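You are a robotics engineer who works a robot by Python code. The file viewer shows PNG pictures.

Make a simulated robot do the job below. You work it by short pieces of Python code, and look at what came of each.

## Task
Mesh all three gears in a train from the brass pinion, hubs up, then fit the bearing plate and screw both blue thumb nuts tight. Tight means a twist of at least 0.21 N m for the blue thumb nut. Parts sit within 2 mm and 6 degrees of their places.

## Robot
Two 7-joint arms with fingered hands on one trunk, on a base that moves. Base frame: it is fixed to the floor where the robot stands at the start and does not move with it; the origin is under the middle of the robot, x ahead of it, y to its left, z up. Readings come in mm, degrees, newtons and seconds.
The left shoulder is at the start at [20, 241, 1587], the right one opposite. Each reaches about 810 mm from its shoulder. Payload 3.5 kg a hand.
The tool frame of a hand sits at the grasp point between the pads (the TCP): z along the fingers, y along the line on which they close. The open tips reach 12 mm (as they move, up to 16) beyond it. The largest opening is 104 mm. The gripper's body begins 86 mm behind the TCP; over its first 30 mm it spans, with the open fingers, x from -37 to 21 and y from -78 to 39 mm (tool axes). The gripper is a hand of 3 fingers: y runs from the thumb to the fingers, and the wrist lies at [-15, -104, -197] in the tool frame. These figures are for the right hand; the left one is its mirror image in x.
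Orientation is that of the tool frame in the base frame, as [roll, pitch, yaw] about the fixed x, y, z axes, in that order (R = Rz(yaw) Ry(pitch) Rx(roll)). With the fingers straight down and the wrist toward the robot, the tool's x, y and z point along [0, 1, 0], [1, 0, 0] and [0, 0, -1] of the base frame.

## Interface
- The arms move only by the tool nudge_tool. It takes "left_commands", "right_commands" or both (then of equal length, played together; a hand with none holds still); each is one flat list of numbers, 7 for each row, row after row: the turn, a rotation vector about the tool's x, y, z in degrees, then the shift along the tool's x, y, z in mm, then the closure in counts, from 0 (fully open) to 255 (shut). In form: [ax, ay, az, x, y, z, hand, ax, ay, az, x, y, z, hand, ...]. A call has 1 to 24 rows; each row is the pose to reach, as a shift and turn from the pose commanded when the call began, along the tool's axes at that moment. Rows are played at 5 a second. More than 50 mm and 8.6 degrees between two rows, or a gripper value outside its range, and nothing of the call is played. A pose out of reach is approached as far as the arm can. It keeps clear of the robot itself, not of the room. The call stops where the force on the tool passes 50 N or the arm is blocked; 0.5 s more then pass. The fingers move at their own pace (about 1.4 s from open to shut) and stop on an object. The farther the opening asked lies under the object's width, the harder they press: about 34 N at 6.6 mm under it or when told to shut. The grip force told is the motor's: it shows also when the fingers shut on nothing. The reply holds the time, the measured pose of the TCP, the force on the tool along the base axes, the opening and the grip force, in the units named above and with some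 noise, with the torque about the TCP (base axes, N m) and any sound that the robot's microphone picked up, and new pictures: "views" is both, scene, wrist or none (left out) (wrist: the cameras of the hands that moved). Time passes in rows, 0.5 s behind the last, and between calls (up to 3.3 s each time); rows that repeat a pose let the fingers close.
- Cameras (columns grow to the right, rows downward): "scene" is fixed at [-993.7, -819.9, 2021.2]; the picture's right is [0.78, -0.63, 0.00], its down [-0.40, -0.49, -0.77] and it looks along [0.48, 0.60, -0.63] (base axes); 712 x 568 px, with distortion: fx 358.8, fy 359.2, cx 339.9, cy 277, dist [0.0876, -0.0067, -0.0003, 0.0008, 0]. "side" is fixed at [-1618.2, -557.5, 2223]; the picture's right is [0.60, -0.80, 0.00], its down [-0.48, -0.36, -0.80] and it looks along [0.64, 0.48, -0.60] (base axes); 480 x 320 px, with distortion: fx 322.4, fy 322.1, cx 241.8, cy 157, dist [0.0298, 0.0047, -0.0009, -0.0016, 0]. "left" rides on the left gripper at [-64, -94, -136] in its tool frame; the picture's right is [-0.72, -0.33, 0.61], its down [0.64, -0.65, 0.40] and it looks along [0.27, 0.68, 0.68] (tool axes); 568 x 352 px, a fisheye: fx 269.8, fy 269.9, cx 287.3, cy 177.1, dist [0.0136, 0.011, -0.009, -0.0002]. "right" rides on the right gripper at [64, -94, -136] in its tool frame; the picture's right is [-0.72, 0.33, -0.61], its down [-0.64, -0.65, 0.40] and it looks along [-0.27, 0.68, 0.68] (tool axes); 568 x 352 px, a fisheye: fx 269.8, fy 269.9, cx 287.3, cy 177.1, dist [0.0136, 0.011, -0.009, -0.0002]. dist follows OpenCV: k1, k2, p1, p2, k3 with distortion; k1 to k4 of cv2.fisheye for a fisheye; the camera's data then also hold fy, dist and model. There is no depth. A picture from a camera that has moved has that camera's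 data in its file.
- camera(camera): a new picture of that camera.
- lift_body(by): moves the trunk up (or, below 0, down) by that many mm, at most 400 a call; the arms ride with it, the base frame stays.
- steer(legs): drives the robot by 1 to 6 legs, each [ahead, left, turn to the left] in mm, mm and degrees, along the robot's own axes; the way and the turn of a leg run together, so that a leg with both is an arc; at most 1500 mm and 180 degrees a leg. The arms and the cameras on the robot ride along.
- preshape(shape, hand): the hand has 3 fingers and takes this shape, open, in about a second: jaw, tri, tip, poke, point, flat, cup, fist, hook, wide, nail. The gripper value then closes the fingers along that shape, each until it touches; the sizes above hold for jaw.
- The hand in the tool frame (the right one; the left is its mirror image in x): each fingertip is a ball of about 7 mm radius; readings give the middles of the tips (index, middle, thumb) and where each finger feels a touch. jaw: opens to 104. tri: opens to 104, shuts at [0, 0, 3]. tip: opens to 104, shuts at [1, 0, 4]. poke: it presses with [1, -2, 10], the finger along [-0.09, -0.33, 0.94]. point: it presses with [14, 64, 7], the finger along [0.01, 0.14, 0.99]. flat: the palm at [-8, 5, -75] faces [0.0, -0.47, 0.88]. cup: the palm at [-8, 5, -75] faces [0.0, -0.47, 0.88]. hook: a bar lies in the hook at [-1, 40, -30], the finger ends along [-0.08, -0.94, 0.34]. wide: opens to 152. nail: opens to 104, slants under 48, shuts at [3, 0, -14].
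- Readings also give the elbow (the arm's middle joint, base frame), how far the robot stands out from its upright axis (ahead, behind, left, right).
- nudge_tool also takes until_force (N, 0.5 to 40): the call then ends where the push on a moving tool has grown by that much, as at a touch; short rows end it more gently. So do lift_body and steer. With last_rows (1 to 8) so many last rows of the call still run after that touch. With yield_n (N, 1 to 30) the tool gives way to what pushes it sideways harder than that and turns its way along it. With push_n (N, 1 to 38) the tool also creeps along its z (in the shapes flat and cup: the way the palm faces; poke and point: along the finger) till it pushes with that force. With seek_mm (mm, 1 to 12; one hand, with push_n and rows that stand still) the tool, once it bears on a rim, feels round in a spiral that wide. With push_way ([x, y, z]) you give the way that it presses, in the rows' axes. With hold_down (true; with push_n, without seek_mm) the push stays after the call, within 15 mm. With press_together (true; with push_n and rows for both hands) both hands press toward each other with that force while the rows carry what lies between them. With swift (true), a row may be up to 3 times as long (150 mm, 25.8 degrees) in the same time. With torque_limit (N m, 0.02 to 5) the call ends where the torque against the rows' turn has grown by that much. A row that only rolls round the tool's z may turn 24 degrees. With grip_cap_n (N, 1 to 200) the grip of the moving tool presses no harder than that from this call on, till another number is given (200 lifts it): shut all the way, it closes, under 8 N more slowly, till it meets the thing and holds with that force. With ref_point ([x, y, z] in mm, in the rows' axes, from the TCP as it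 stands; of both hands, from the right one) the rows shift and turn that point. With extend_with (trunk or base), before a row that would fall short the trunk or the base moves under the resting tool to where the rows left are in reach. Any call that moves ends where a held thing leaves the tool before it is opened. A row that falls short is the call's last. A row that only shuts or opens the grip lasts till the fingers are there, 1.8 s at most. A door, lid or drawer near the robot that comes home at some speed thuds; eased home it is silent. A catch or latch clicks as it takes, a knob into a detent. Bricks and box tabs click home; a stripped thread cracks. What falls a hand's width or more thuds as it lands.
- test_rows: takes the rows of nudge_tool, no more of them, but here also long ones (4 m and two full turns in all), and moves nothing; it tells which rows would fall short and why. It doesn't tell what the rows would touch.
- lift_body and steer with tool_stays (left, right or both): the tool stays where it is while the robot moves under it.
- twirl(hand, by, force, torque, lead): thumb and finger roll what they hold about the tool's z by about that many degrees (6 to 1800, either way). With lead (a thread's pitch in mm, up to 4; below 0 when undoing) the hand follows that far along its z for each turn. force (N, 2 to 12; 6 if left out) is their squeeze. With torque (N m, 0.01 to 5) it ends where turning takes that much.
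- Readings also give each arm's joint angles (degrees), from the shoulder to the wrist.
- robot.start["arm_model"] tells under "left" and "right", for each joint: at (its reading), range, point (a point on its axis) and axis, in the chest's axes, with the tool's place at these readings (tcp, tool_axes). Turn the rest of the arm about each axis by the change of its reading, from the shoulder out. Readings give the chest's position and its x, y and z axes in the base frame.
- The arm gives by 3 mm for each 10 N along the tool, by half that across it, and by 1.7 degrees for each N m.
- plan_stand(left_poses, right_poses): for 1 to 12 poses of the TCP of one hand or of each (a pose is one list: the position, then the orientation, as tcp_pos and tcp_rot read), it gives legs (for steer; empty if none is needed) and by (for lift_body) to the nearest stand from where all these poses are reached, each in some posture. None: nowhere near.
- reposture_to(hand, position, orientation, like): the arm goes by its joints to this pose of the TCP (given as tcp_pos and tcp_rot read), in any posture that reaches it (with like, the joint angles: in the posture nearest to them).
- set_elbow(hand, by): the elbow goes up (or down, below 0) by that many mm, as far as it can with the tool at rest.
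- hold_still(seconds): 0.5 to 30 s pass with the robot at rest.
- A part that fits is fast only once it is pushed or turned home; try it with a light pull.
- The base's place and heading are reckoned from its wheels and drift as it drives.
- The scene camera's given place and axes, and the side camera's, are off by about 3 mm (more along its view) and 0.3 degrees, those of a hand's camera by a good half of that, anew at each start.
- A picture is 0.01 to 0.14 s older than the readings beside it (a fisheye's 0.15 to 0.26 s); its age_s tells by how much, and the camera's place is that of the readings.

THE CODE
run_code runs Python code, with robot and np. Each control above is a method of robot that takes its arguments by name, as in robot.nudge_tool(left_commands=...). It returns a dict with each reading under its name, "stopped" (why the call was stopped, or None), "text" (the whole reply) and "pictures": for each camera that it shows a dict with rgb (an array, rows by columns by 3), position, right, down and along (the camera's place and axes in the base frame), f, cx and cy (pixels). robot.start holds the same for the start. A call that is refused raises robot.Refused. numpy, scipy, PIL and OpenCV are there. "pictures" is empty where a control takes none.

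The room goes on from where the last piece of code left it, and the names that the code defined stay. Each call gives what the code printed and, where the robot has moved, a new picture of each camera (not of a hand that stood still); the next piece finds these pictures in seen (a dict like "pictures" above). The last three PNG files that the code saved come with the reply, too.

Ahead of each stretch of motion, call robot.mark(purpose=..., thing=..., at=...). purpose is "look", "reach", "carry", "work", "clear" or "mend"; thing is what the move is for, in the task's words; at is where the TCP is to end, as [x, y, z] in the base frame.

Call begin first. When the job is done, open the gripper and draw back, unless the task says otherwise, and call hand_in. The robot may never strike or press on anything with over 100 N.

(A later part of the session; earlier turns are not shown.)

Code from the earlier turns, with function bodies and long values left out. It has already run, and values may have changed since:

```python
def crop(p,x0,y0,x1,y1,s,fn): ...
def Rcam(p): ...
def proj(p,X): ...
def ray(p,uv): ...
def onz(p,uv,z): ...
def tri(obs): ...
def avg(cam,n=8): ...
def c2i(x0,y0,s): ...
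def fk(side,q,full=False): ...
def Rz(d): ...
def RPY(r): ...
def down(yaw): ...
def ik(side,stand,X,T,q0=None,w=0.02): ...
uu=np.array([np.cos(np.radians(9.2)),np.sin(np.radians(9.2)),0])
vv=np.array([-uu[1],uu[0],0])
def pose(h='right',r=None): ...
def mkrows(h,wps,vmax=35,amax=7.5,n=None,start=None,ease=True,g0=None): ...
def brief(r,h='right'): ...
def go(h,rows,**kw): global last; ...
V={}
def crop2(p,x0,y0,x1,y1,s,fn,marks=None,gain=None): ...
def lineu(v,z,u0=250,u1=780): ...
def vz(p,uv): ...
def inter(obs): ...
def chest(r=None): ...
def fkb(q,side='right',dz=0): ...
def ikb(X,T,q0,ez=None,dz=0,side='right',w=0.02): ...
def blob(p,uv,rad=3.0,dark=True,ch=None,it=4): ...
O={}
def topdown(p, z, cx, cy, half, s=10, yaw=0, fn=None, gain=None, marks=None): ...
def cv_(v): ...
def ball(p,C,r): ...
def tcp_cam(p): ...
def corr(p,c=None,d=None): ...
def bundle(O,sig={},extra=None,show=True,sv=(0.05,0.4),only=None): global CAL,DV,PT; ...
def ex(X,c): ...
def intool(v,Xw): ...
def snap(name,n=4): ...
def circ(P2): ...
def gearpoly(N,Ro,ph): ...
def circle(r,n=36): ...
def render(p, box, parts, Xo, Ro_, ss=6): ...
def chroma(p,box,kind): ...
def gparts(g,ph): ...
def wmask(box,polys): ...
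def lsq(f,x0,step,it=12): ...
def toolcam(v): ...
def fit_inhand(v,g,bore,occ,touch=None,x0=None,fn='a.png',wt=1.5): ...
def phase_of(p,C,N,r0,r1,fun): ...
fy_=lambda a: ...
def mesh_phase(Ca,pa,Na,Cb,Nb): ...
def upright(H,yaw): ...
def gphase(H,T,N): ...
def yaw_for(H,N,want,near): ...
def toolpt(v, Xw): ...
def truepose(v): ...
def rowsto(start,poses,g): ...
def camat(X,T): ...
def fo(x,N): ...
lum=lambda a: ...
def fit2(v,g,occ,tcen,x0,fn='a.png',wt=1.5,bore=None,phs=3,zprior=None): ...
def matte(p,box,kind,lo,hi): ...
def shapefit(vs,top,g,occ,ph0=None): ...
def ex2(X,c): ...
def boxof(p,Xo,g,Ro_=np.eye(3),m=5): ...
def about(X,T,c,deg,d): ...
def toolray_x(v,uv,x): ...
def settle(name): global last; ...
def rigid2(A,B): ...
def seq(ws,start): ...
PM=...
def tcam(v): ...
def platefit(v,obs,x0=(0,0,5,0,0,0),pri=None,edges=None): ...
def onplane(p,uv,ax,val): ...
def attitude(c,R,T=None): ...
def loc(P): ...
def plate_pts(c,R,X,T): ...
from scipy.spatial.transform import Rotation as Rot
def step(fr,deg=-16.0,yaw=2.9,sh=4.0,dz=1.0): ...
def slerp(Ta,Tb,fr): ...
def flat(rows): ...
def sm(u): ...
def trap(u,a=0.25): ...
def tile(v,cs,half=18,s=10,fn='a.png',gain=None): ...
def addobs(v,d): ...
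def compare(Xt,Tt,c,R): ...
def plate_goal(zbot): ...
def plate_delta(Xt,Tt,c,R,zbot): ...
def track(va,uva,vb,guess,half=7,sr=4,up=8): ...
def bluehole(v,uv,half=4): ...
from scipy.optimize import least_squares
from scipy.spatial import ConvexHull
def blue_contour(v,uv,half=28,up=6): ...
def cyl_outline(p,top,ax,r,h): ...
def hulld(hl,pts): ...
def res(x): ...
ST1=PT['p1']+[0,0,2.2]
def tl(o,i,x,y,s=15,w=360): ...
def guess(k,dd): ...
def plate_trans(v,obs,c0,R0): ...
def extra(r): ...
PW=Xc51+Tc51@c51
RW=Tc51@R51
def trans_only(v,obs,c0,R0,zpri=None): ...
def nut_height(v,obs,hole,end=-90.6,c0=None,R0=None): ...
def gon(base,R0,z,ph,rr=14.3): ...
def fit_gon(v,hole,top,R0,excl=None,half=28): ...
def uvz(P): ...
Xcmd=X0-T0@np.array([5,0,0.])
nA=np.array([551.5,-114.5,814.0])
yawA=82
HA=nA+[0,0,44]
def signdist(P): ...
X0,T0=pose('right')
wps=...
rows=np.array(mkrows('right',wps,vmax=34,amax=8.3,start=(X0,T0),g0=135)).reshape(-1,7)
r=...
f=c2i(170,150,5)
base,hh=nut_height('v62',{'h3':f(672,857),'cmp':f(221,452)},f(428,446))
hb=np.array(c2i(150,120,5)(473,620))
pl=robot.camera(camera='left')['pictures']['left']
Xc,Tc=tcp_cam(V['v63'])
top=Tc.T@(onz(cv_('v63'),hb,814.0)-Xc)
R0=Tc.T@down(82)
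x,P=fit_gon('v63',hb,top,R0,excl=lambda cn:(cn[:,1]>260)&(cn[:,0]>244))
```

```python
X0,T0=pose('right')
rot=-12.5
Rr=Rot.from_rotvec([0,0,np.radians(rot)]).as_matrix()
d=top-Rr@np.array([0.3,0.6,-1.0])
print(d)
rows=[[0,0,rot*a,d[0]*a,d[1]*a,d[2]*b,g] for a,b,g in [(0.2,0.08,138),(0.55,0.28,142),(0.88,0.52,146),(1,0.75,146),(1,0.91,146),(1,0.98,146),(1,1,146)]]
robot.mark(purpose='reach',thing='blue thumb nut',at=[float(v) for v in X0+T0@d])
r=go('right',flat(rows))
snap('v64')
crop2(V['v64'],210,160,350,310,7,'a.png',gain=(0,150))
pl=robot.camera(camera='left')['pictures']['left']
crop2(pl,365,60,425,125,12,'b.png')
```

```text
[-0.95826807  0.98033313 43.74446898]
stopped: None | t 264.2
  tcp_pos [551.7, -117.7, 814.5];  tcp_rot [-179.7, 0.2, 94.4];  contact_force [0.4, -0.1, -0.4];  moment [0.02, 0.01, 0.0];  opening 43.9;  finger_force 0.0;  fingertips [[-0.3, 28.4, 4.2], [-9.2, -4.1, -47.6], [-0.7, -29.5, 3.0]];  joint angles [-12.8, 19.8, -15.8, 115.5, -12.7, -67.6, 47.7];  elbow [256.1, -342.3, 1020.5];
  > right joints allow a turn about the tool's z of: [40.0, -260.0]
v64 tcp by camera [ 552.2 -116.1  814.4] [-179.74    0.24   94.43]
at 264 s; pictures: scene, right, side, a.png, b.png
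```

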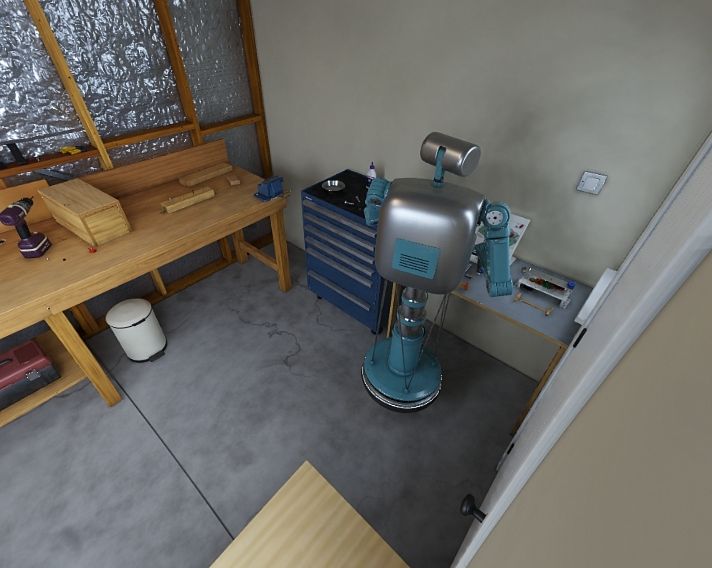

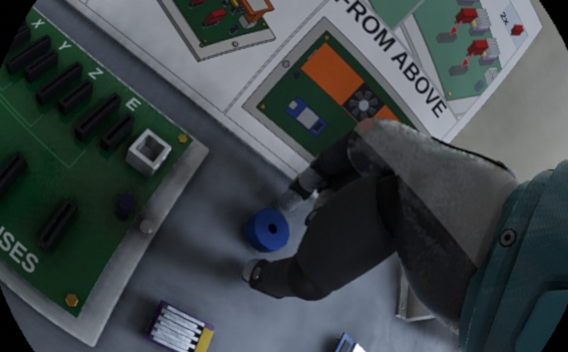

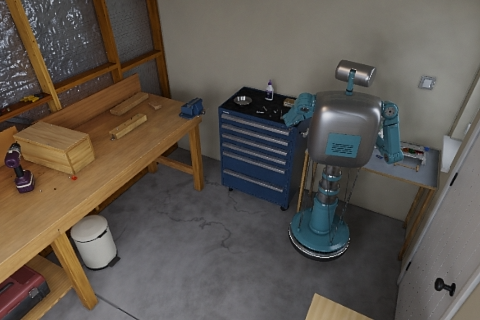

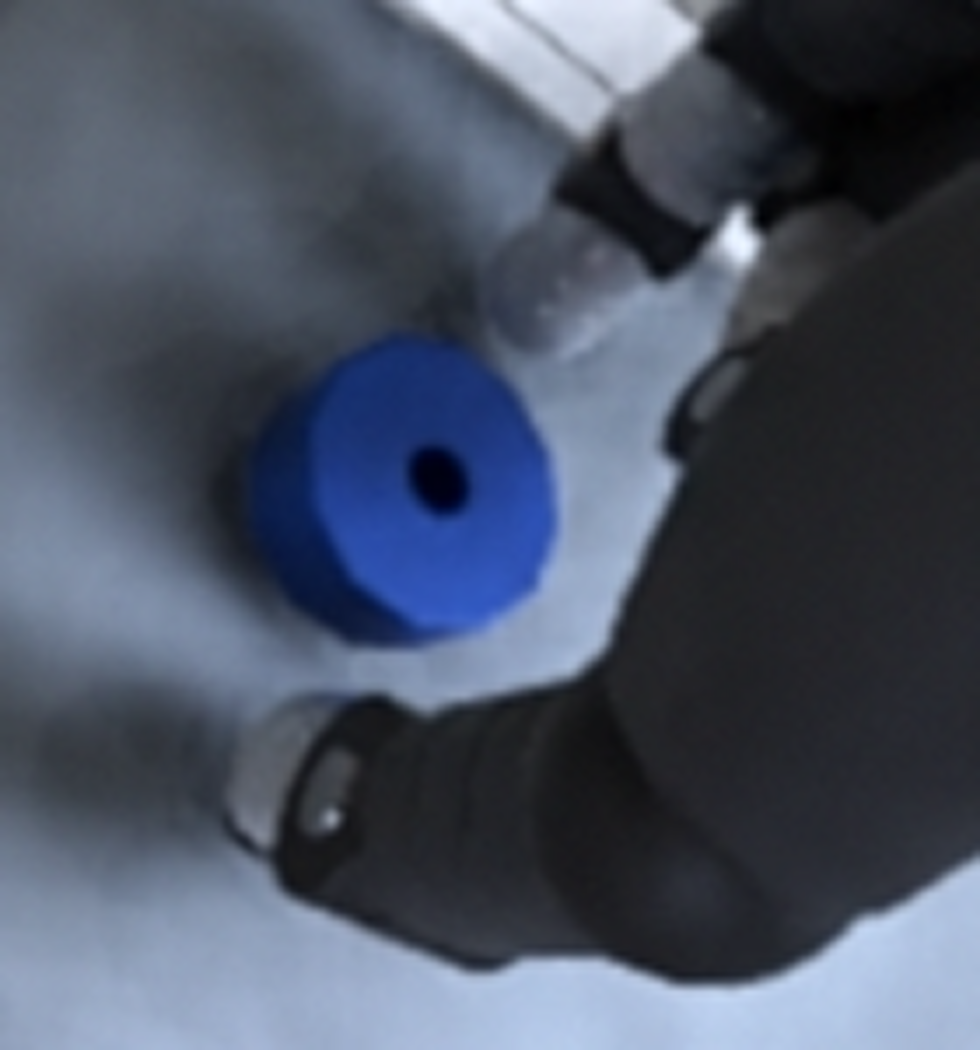

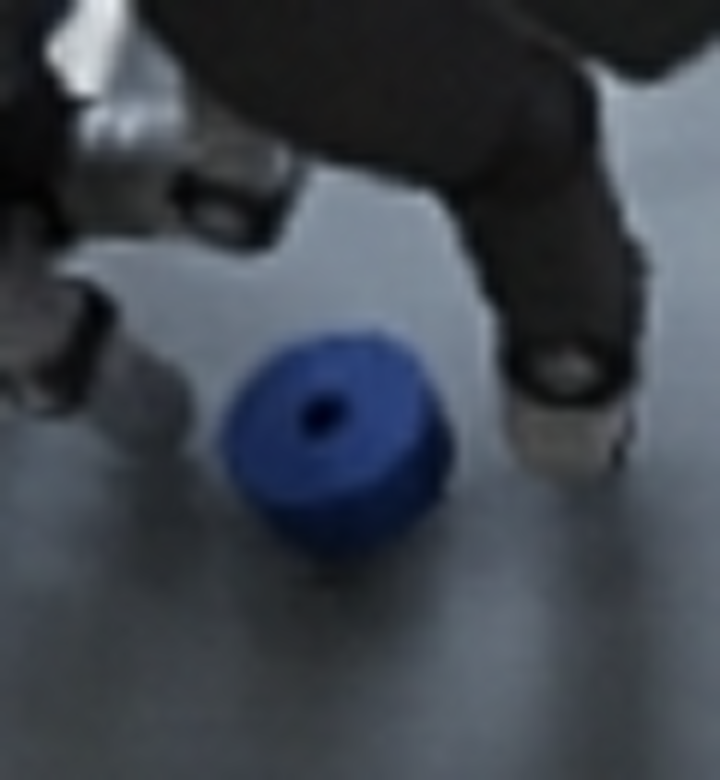

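```python
hb=np.array(c2i(210,160,7)(439,481)); pt=tcam('v64')
tp=onplane(pt,hb,2,0.3); print(tp)
d=tp-np.array([0.4,0.5,-1.2]); print(d)
X0,T0=pose('right')
robot.mark(purpose='reach',thing='blue thumb nut',at=[float(v) for v in X0+T0@d])
rows=[[0,0,0,*d,g] for g in (158,172,184,200,200)]
r=go('right',flat(rows),grip_cap_n=8)
snap('v65')
crop2(V['v65'],240,190,310,270,12,'a.png',gain=(0,150))
```

```text
[2.44941197 0.40967455 0.3       ]
[ 2.04941197 -0.09032545  1.5       ]
stopped: None | t 266.3
  tcp_pos [551.6, -115.3, 813.2];  tcp_rot [-179.8, 0.2, 94.4];  contact_force [1.1, 0.4, 0.4];  moment [0.05, 0.01, 0.0];  opening 23.9;  finger_force 7.9;  fingertips [[0.2, 19.1, 3.5], [-8.6, -3.9, -54.3], [-0.7, -20.0, 3.3]];  joint angles [-12.6, 19.5, -16.0, 115.2, -13.1, -67.6, 47.8];  elbow [257.3, -337.9, 1020.3];
  > left_mean force: [0.3, 0.07, -0.11]
  > right_mean force: [-0.37, 0.34, 0.06]
  > right_touch: [[2.0, 14.0, 3.5], -, [-0.8, -13.7, 3.3]]
  > right joints allow a turn about the tool's z of: [40.0, -260.0]
v65 tcp by camera [ 550.3 -114.3  813.4] [-179.77    0.2    94.37]
at 266 s; pictures: scene, right, side, a.png
```

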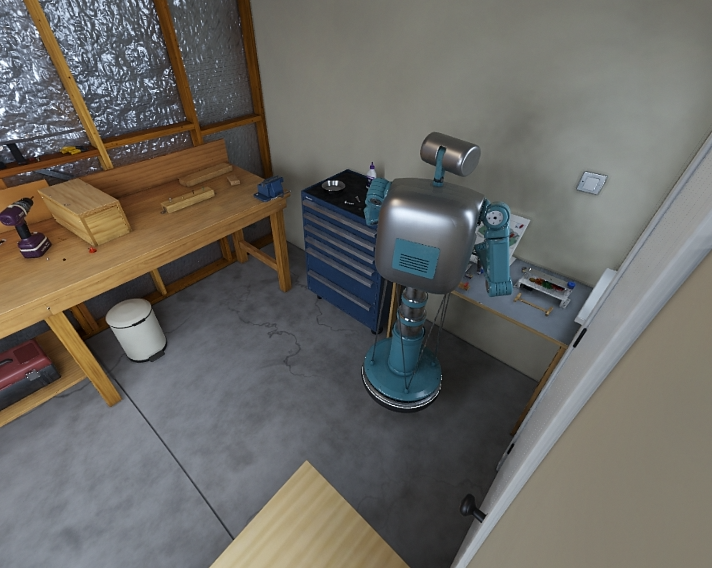

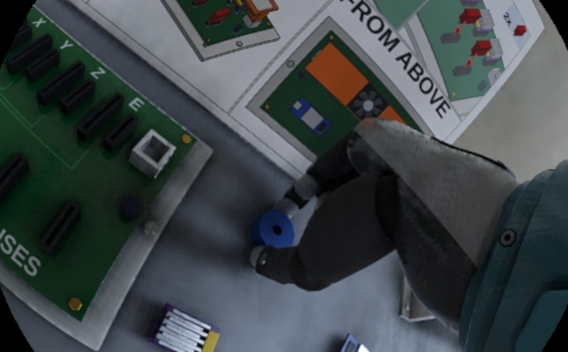

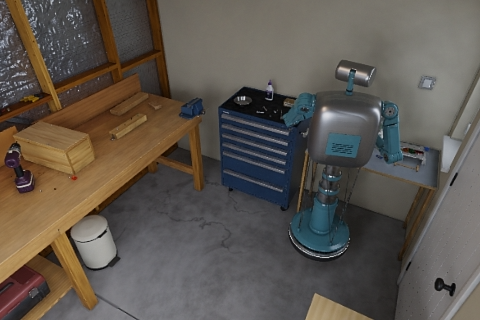

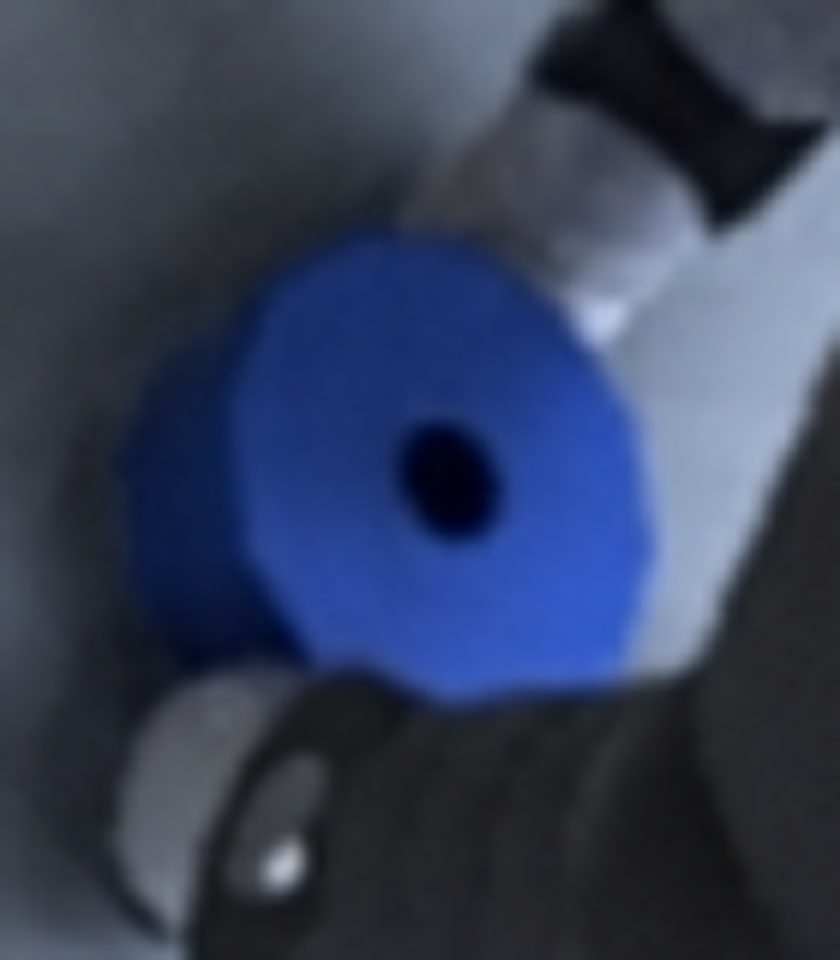

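```python
X0,T0=pose('right')
Th=down(118)
G=ST1+[0,0,13+29]-Th@np.array([3,0,0])
wps=[(X0+np.array([-1,-3,32]),down(96),200),(np.array([556,-165,905.]),down(103),200),(np.array([588,-250,952.]),down(112),200),(G,Th,200)]
rows=np.array(mkrows('right',wps,vmax=30,start=(X0,T0),g0=200)).reshape(-1,7)
for r_ in rows:
    X=X0+T0@r_[3:6]; T=T0@Rot.from_rotvec(np.radians(r_[:3])).as_matrix()
    print(np.round(X),round(Rot.from_matrix(T).as_euler('xyz',degrees=True)[2]),[round(signdist(X+T@np.array(q))-rr) for q,rr in [((64,-94,-136),30),((-15,-104,-197),55),((0,20,4),7),((0,38,-50),12),((0,20,-100),25)]])
tr=robot.test_rows(right_commands=flat(rows))['text']; print(tr)
if 'every row is in reach' in tr:
    robot.mark(purpose='carry',thing='blue thumb nut',at=[float(v) for v in G])
    r=go('right',flat(rows))
    settle('v66')
    crop2(V['v66'],170,150,420,352,5.5,'a.png',gain=(0,190))
```

```text
[ 551. -116.  826.] 95 [177, 194, 38, 42, 68]
[ 551. -119.  848.] 96 [189, 205, 49, 54, 80]
[ 552. -132.  872.] 99 [204, 217, 61, 65, 92]
[ 554. -152.  894.] 101 [217, 227, 72, 76, 103]
[ 557. -172.  911.] 104 [228, 234, 80, 84, 111]
[ 564. -194.  927.] 106 [235, 239, 85, 90, 116]
[ 573. -217.  942.] 109 [239, 243, 88, 92, 118]
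[ 584. -241.  951.] 111 [238, 246, 92, 95, 120]
[ 595. -265.  953.] 113 [235, 248, 98, 99, 123]
[ 609. -288.  954.] 116 [233, 250, 108, 107, 128]
[ 620. -305.  954.] 117 [232, 253, 117, 114, 133]
[ 625. -312.  954.] 118 [233, 254, 122, 118, 135]
every row is in reach
right fingertips at the last pose, as now bent (base frame): [[643.0, -303.0, 950.0], [627.0, -321.0, 1008.0], [608.0, -321.0, 951.0]]
stopped: None | t 269.3
  tcp_pos [626.0, -310.3, 952.9];  tcp_rot [180.0, 0.0, 118.1];  contact_force [0.7, 0.9, -0.2];  moment [0.01, -0.01, -0.02];  opening 24.6;  finger_force 7.7;  fingertips [[0.2, 19.1, 3.5], [-9.2, -3.4, -57.9], [-0.7, -20.0, 3.3]];  joint angles [-39.6, 55.9, 31.9, 118.5, 57.0, -51.4, 6.7];  elbow [294.6, -502.9, 1175.2];
  > right_touch: [[1.8, 14.6, 4.5], -, [0.1, -14.1, 3.6]]
  > right joints allow a turn about the tool's z of: [80.0, -190.0]
stopped: None | t 269.8
  tcp_pos [625.9, -310.1, 952.8];  tcp_rot [-179.9, 0.0, 118.1];  contact_force [0.2, 0.1, 0.4];  moment [0.03, 0.02, 0.06];  opening 24.8;  finger_force 8.0;  fingertips [[-0.1, 18.3, 4.5], [-9.2, -3.4, -57.9], [-0.7, -20.0, 3.3]];  joint angles [-39.5, 55.9, 31.9, 118.6, 56.9, -51.4, 6.8];  elbow [294.6, -502.9, 1175.2];
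  > left_mean force: [-0.11, 0.04, -0.44]
  > right_mean force: [0.16, -0.18, 0.05]
  > right_touch: [[2.3, 14.2, 3.7], -, [-0.2, -13.8, 3.2]]
v66 tcp by camera [ 625.2 -309.9  952.4] [ 1.7998e+02 -9.0000e-02  1.1800e+02]
at 270 s; pictures: scene, right, side, a.png
```

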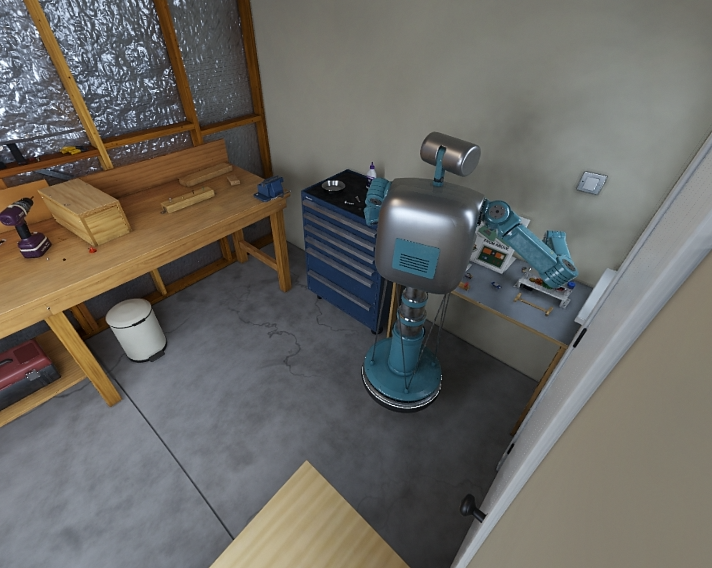

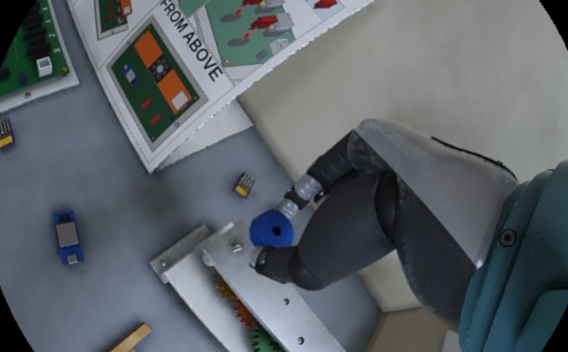

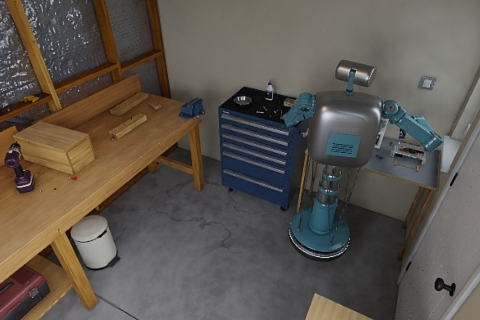

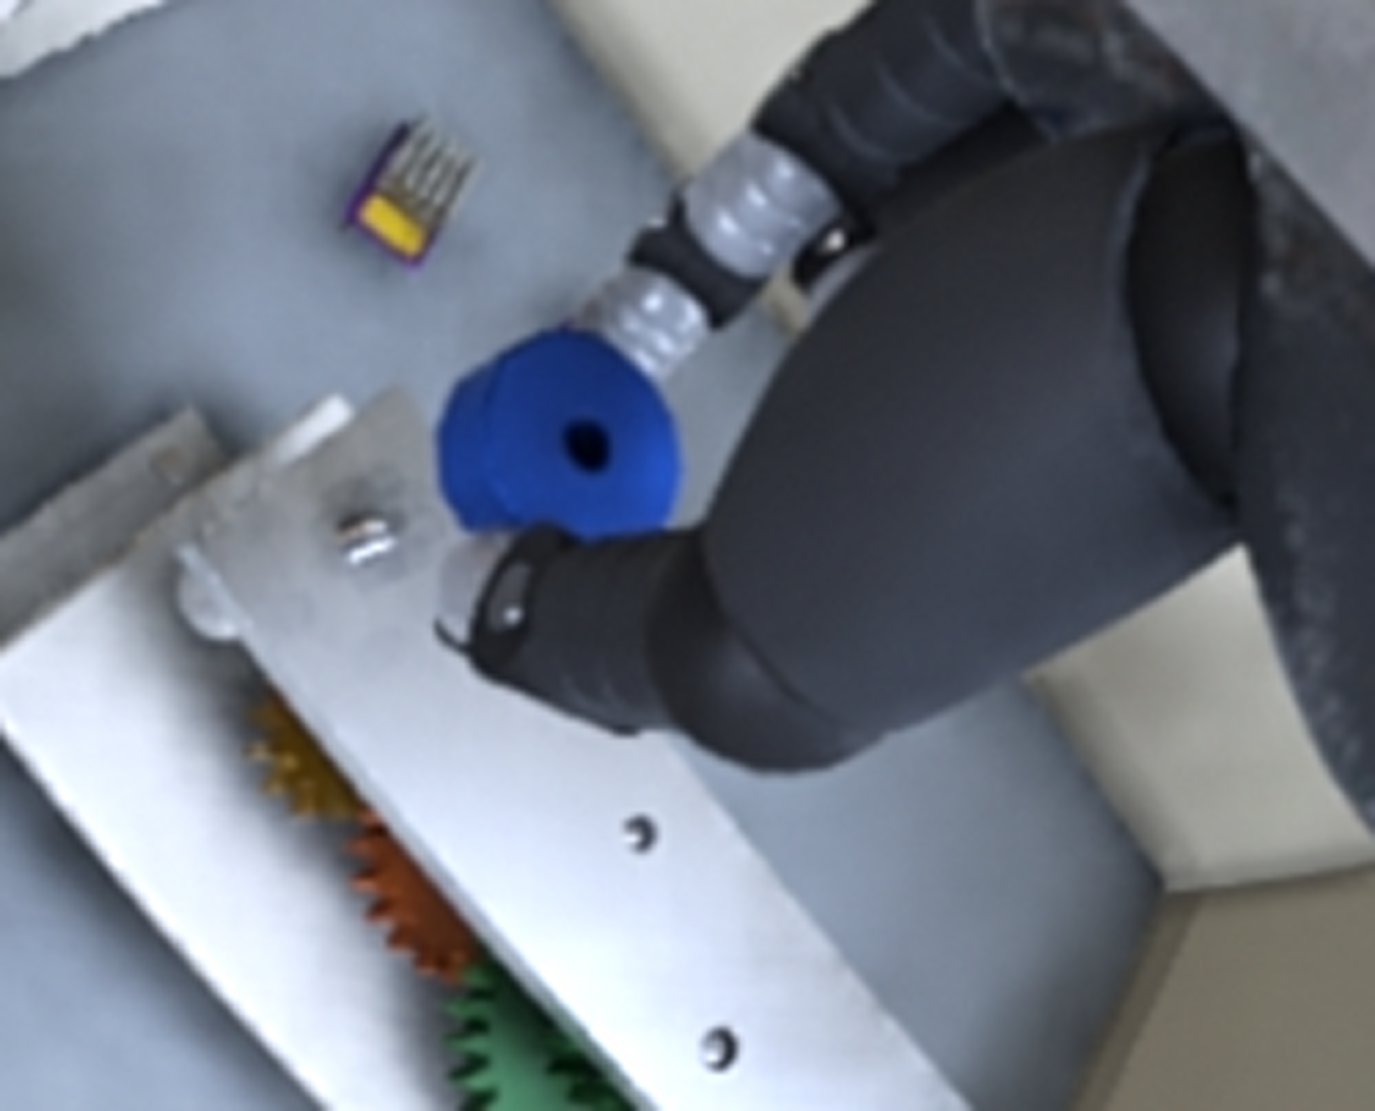

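```python
Xc,Tc=tcp_cam(V['v66']); pt=tcam('v66'); c0=Tc.T@(PW-Xc); R0=Tc.T@RW
G_={k:proj(pt,c0+R0@np.array([*PM[k],0])).ravel() for k in ['h5','h4','h3','cpp','cpm']}
tile('v66',[(G_[k][0],G_[k][1],[G_[k]]) for k in G_],half=12,s=15,gain=(40,210))
crop2(V['v66'],242,200,302,260,12,'b.png',gain=(0,170))
```

```text
0 origin 221 235
1 origin 273 289
2 origin 288 328
3 origin 229 207
4 origin 191 236
at 270 s; pictures: a.png, b.png
```

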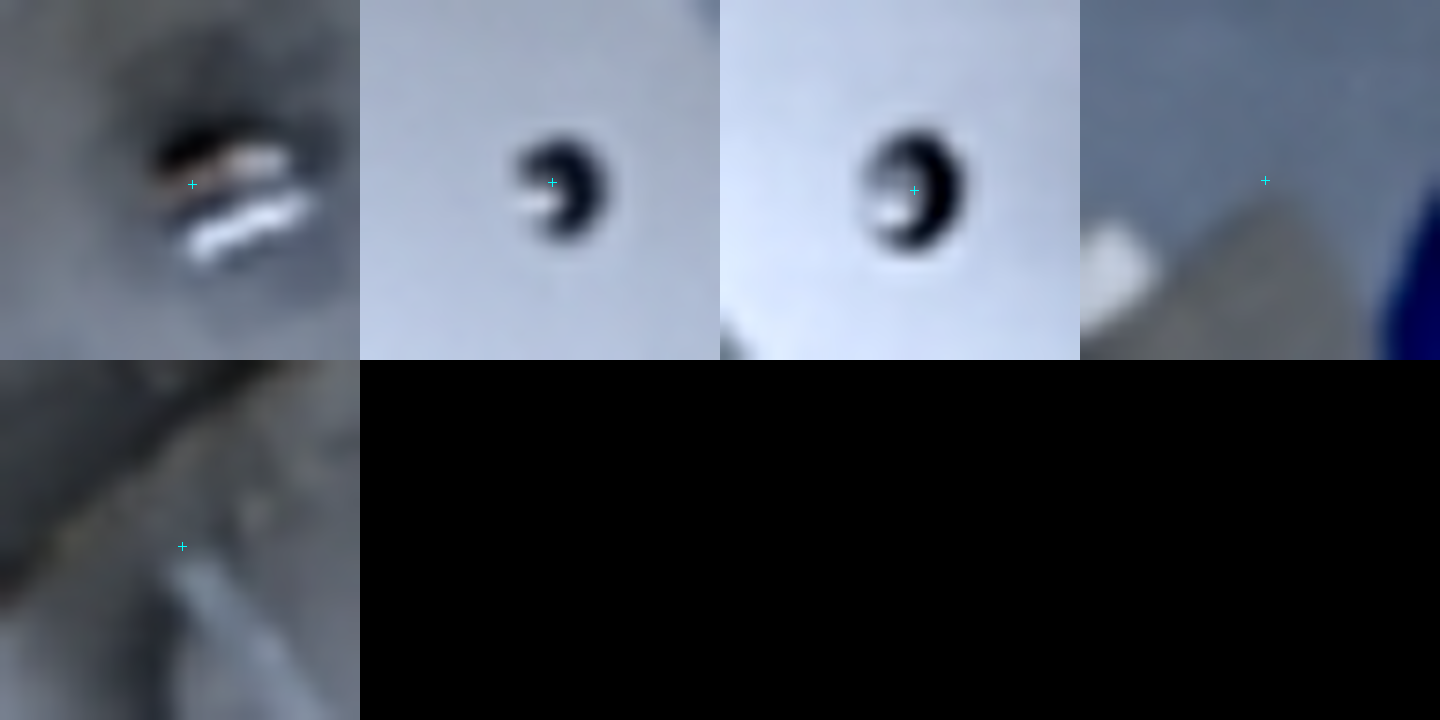

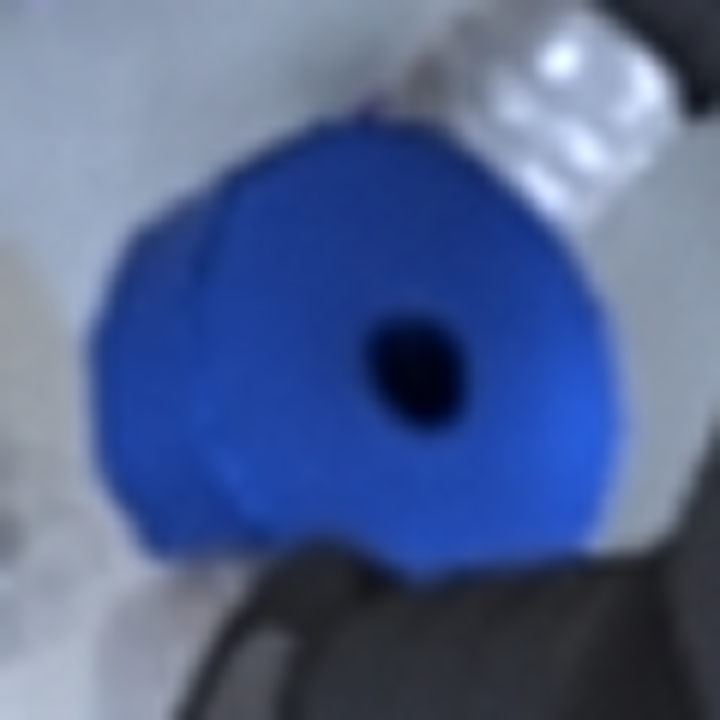

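```python
obs={'h5':tl((221,235),0,196,207),'h4':tl((273,289),1,559,188),'h3':tl((288,328),2,913,191),'cpp':tl((229,207),3,1283,187),'cpm':tl((191,236),4,205,552)}
def plate_fit2(v,obs,c0,R0):
    p=tcam(v)
    def res(x):
        Rr=Rot.from_rotvec(np.radians(x[3:])).as_matrix()@R0
        return np.r_[np.concatenate([(proj(p,x[:3]+Rr@np.array([*PM[k],0])).ravel()-uv)/0.35 for k,uv in obs.items()]),x[3:]/0.3,(x[:3]-c0)/1.5]
    s=least_squares(res,[*c0,0,0,0]); print('fit',np.round(s.x-np.r_[c0,0,0,0],2),'res',np.round(s.fun,1))
    return s.x[:3],Rot.from_rotvec(np.radians(s.x[3:])).as_matrix()@R0
c,R=plate_fit2('v66',obs,c0,R0)
base=c+R@np.array([90.4,0,0]); print('base',base,'axis',R[:,2],'plumb',Tc.T@[0,0,-1])
print('tip by ray',onplane(pt,tl((221,235),0,305,168),2,base[2]-13.3))
hb=np.array(c2i(242,200,12)(418,374)); print(hb)
for z_ in (-1,-0.3,0.5,1.2): print(z_,np.round(onplane(pt,hb,2,z_),2))
def fit_gon_tilt(v,hole,top,excl):
    p=tcam(v); cn=blue_contour(v,hole); cn=cn[~excl(cn)]
    def PP(x):
        Rr=Rot.from_rotvec(np.radians([x[1],x[2],0])).as_matrix(); t_=top+[x[3],x[4],0]
        return np.array(gon(t_,Rr,0,x[0],x[5])+gon(t_,Rr,-10,x[0],x[5])),t_
    best=None
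    for ph in np.radians([0,7.5,15,22.5]):
        s=least_squares(lambda x:np.r_[hulld(ConvexHull(proj(p,PP(x)[0])),cn)-0.3,2*(proj(p,PP(x)[1]).ravel()-hole),(x[5]-14.1)/0.3],[ph,0,0,0,0,14.1],loss='soft_l1',f_scale=0.4)
        if best is None or s.cost<best.cost: best=s
    print(v,np.round([np.degrees(best.x[0])%30,*best.x[1:]],2)); return PP(best.x)[0]
ex=lambda cn:(cn[:,1]>244)
P=fit_gon_tilt('v66',hb,onplane(pt,hb,2,0),ex)
fit_gon_tilt('v65',np.array([277.0,229.7]),onplane(pt,np.array([277.0,229.7]),2,-0.7),ex)
fit_gon_tilt('v52',np.array(c2i(242,200,15)(518,452)),onplane(pt,np.array(c2i(242,200,15)(518,452)),2,-0.7),ex)
fit_gon_tilt('v55',np.array([276.6,229.1]),onplane(pt,np.array([276.6,229.1]),2,-2),ex)
crop2(V['v66'],242,200,302,260,12,'b.png',gain=(0,170),marks=list(proj(pt,P)))
```

```text
fit [-1.21  0.26  1.2  -0.08  0.12  0.12] res [ 1.8 -2.4 -0.3  0.1  0.5  0.4 -0.9  1.1 -1.1  0.8 -0.3  0.4  0.4 -0.8
  0.2  0.8]
base [ 1.01312067 -0.3349425  55.19517185] axis [-0.00714871 -0.01021406  0.99992228] plumb [-1.53826278e-03 -3.25535103e-04  9.99998764e-01]
tip by ray [ 1.34486234 -2.16142946 41.89517185]
[276.375      230.70833333]
-1 [-0.31  0.02 -1.  ]
-0.3 [-0.64  0.5  -0.3 ]
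0.5 [-1.01  1.04  0.5 ]
1.2 [-1.34  1.52  1.2 ]
v66 [10.52  0.25 -1.34  0.3   0.04 14.54]
v65 [ 8.49 -0.53 -2.75  0.62 -0.36 14.65]
v52 [19.16 -1.45  0.02  0.14 -0.67 14.48]
v55 [21.26  0.61 -2.43  0.47 -0.29 13.89]
at 270 s; pictures: b.png
```

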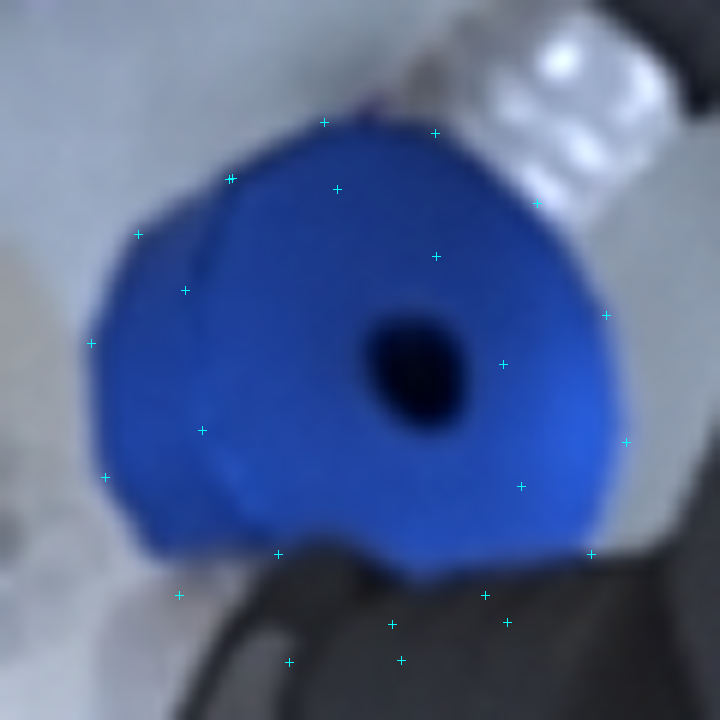

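```python
obs66=dict(obs); c66,R66=c,R
stud66=np.array([1.3,-1.2,41.9])
d=stud66-np.array([-0.7,0.6,13.5])-np.array([0,0,1.0])
X0,T0=pose('right')
rows=[[0,0,0,d[0]*a,d[1]*a,d[2]*b,200] for a,b in [(0.35,0.12),(0.8,0.4),(1,0.7),(1,0.9),(1,0.98),(1,1)]]
robot.mark(purpose='carry',thing='blue thumb nut',at=[float(v) for v in X0+T0@d])
r=go('right',flat(rows))
settle('v67')
pt=tcam('v67')
G_={k:proj(pt,c66-d+R66@np.array([*PM[k],0])).ravel() for k in ['h4','h3','cpp','cpm']}
tile('v67',[(G_[k][0],G_[k][1],[G_[k]]) for k in G_],half=12,s=15,gain=(40,210))
crop2(V['v67'],190,170,330,310,7,'b.png',gain=(0,190))
```

```text
stopped: None | t 271.3
  tcp_pos [623.9, -310.2, 926.9];  tcp_rot [-179.9, 0.0, 118.0];  contact_force [-0.1, -0.7, 0.7];  moment [0.0, 0.01, 0.02];  opening 24.8;  finger_force 8.5;  fingertips [[-0.1, 18.3, 4.5], [-9.2, -3.4, -57.9], [-0.7, -20.0, 3.3]];  joint angles [-38.0, 54.5, 26.9, 116.0, 54.2, -47.9, 6.0];  elbow [291.1, -499.5, 1165.4];
  > right_touch: [[2.0, 13.8, 4.1], -, [0.2, -13.8, 3.5]]
  > right joints allow a turn about the tool's z of: [260.0, -190.0]
stopped: None | t 271.8
  tcp_pos [623.9, -310.1, 927.0];  tcp_rot [-179.9, 0.0, 118.0];  contact_force [0.3, 0.2, -0.3];  moment [0.0, 0.03, 0.0];  opening 24.8;  finger_force 8.1;  fingertips [[-0.1, 18.3, 4.5], [-9.2, -3.4, -57.9], [-0.7, -20.0, 3.3]];  joint angles [-38.0, 54.5, 26.9, 116.0, 54.2, -47.9, 6.0];  elbow [291.1, -499.5, 1165.4];
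  > left_mean force: [0.15, 0.52, -0.23]
  > right_mean force: [0.13, 0.04, -0.24]
  > right_touch: [[2.2, 14.1, 3.3], -, [1.0, -14.2, 3.4]]
v67 tcp by camera [ 621.8 -310.1  925.8] [1.7996e+02 5.0000e-02 1.1804e+02]
0 origin 297 286
1 origin 313 328
2 origin 250 197
3 origin 210 229
at 272 s; pictures: scene, right, side, a.png, b.png
```

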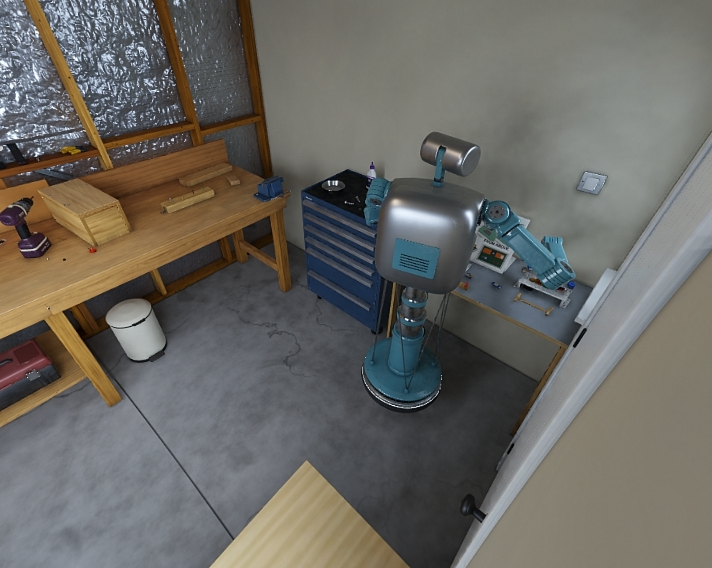

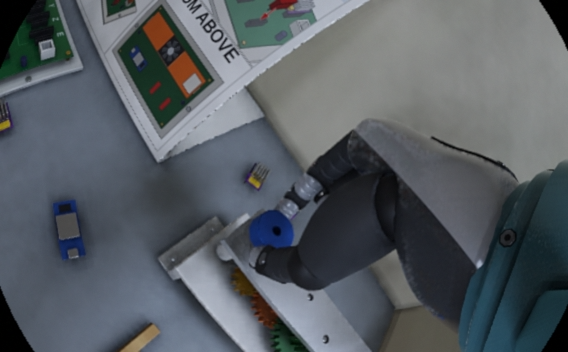

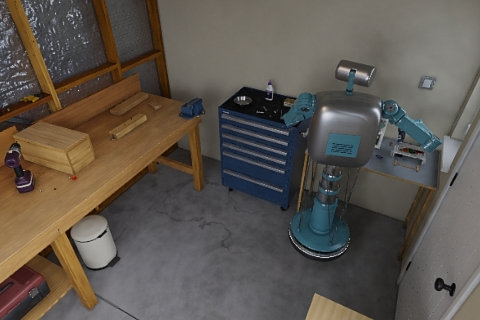

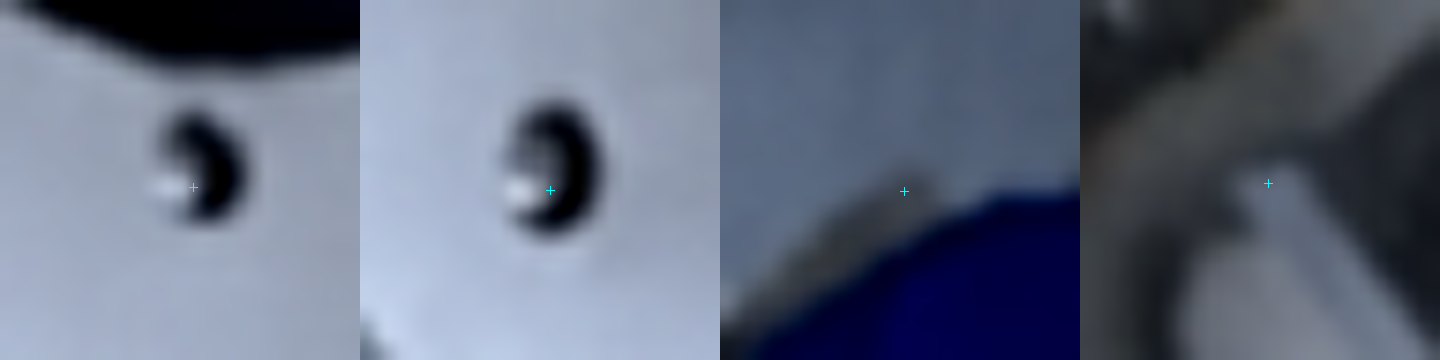

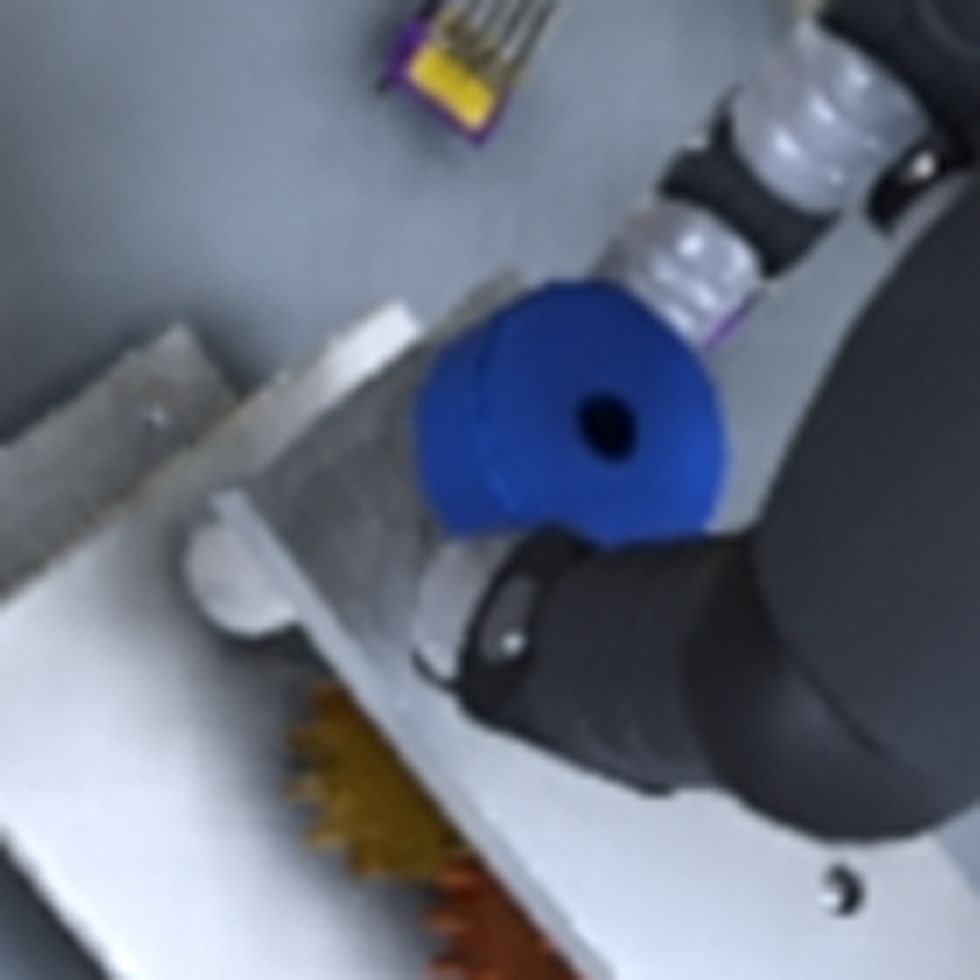

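```python
obs={'h4':tl((297,286),0,198,168),'h3':tl((313,328),1,552,169),'cpp':tl((250,197),2,918,168),'cpm':tl((210,229),3,1290,158)}
p66=tcam('v66')
def res(x):
    o=[]
    for k,uv in obs.items():
        r66=np.array(obs66[k])-proj(p66,c66+R66@np.array([*PM[k],0])).ravel()
        o.append((proj(pt,c66-d+x+R66@np.array([*PM[k],0])).ravel()+r66-uv)/0.3)
    return np.r_[np.concatenate(o),x[0]/2,x[1]/2,(x[2]-1.2)/0.7]
s_=least_squares(res,[0,0,0]); print(s_.x,np.round(s_.fun,1))
stud=stud66-d+s_.x; print('stud tip in tool',stud)
hb=np.array(c2i(190,170,7)(607,427)); print(hb,onplane(pt,hb,2,-0.2))
```

```text
[-0.23037839  1.39253539  0.43434027] [ 0.3 -0.5 -0.2 -0.6 -0.   0.6 -0.4  0.4 -0.1  0.7 -1.1]
stud tip in tool [-0.93037839  1.99253539 14.93434027]
[276.28571429 230.57142857] [-0.58601143  0.60625498 -0.2       ]
at 272 s; pictures: none, as the robot has not moved
```

```python
X0,T0=pose('right')
rows=[[0,0,0,-0.3,1.3,z_,200] for z_ in (0,0.8,2,3.2,4.4,5.6,6.8,8,9.2,10.4,11.4)]
robot.mark(purpose='carry',thing='blue thumb nut',at=[float(v) for v in X0+T0@np.array([-0.3,1.3,9])])
r=go('right',flat(rows),until_force=3.5)
snap('v68')
crop2(V['v68'],190,170,330,310,7,'b.png',gain=(0,190))
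```

```text
stopped: stopped in row 11 (right hand): the force on the tool changed by as much as was asked; the commanded pose now lies on the row's line, as far along as the tool got | t 274.6
  tcp_pos [623.8, -309.6, 918.2];  tcp_rot [-179.9, 0.0, 118.0];  contact_force [-1.0, -0.6, 1.7];  moment [-0.01, -0.01, -0.03];  opening 25.7;  finger_force 8.2;  fingertips [[0.2, 18.9, 3.1], [-9.2, -3.4, -57.9], [1.2, -20.2, 2.8]];  joint angles [-36.9, 54.4, 25.0, 114.7, 53.6, -46.8, 5.7];  elbow [294.5, -497.8, 1160.2];
  > right_touch: [[2.1, 14.3, 2.6], -, [-0.3, -13.4, 3.3]]
  > right joints allow a turn about the tool's z of: [260.0, -190.0]
  > stopped in row 11 (right hand): the force on the tool changed by as much as was asked; the commanded pose now lies on the row's line, as far along as the tool got
v68 tcp by camera [ 623.7 -310.9  919.1] [1.8000e+02 1.0000e-01 1.1794e+02]
at 275 s; pictures: scene, right, side, b.png
```

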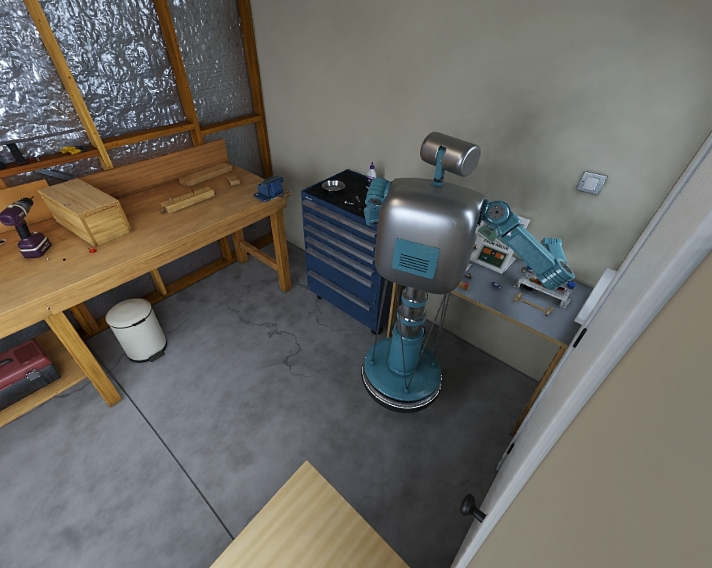

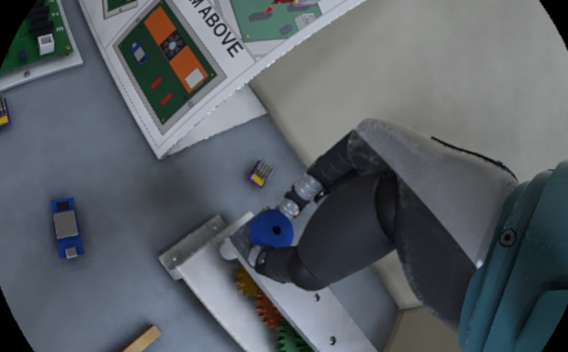

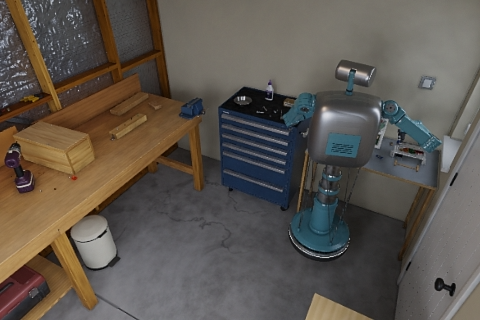

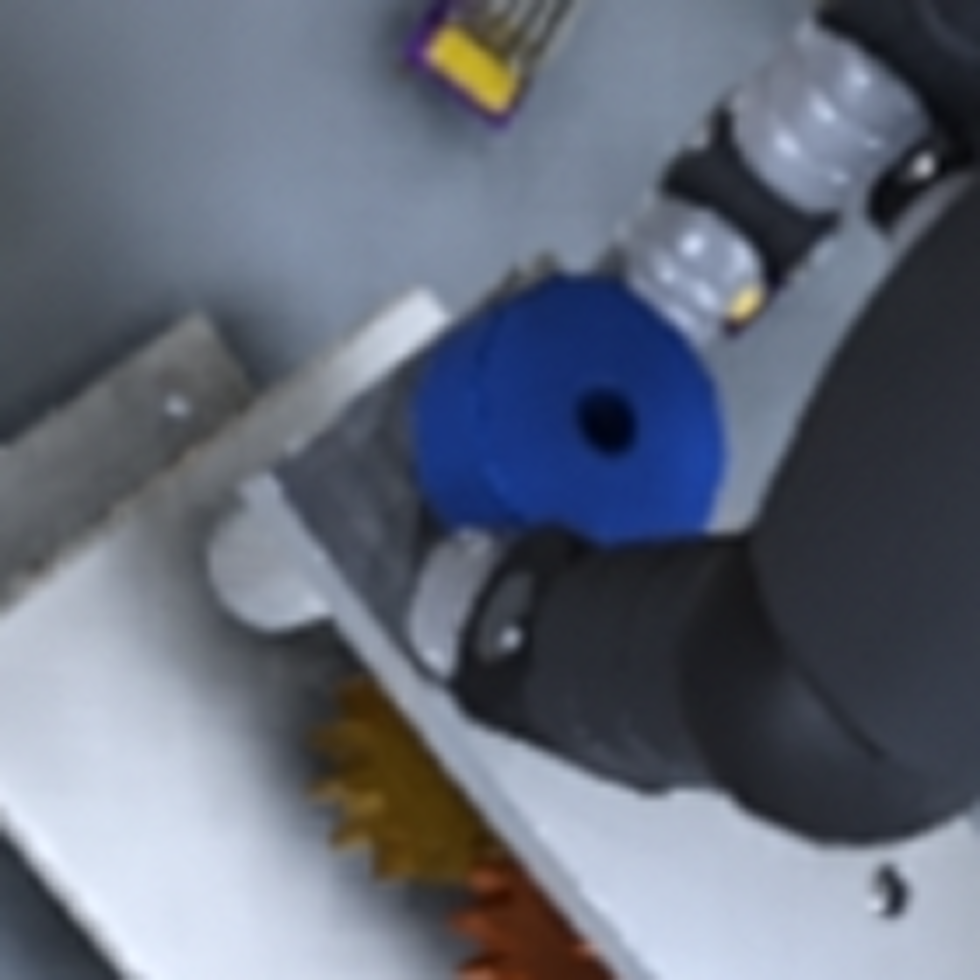

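```python
Xc,Tc=tcp_cam(V['v68']); pt=tcam('v68'); c0=Tc.T@(PW-Xc); R0=Tc.T@RW
G_={k:proj(pt,c0+R0@np.array([*PM[k],0])).ravel() for k in ['h4','h3','cpp','cpm']}
tile('v68',[(G_[k][0],G_[k][1],[G_[k]]) for k in G_],half=12,s=15,gain=(40,210))
```

```text
0 origin 300 284
1 origin 316 327
2 origin 251 192
3 origin 210 224
at 275 s; pictures: a.png
```

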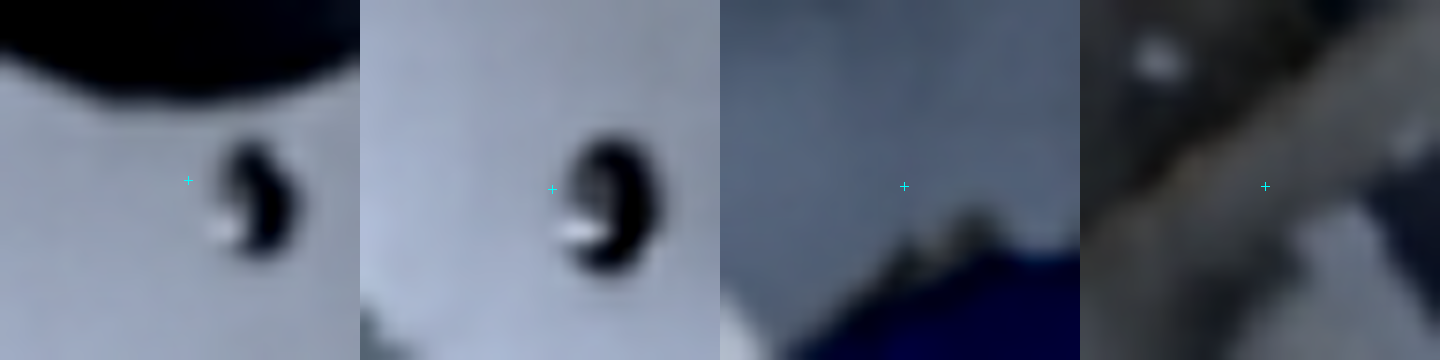

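```python
obs={'h4':tl((300,284),0,252,201),'h3':tl((316,327),1,611,203),'cpp':tl((251,192),2,980,202),'cpm':tl((210,224),3,1354,196)}
base,hh=nut_height('v68',obs,np.array(c2i(190,170,7)(607,422)),end=90.4)
X0,T0=pose('right')
print(robot.test_rows(right_commands=flat([[0,0,a,0,0,0,200] for a in (20,40,60,80,100)]))['text'])
```

```text
v68 stud base in tool [-0.68  1.7  19.37] nut top over plate 18.57 res [ 1.1 -1.7  1.8 -1.2 -0.9  0.7 -1.4  3.1 -1.7  0.4 -0.8 -0.7 -1.5]
every row is in reach
right fingertips at the last pose, as now bent (base frame): [[630.0, -328.0, 914.0], [615.0, -310.0, 975.0], [619.0, -291.0, 914.0]]
at 275 s; pictures: scene, side
```

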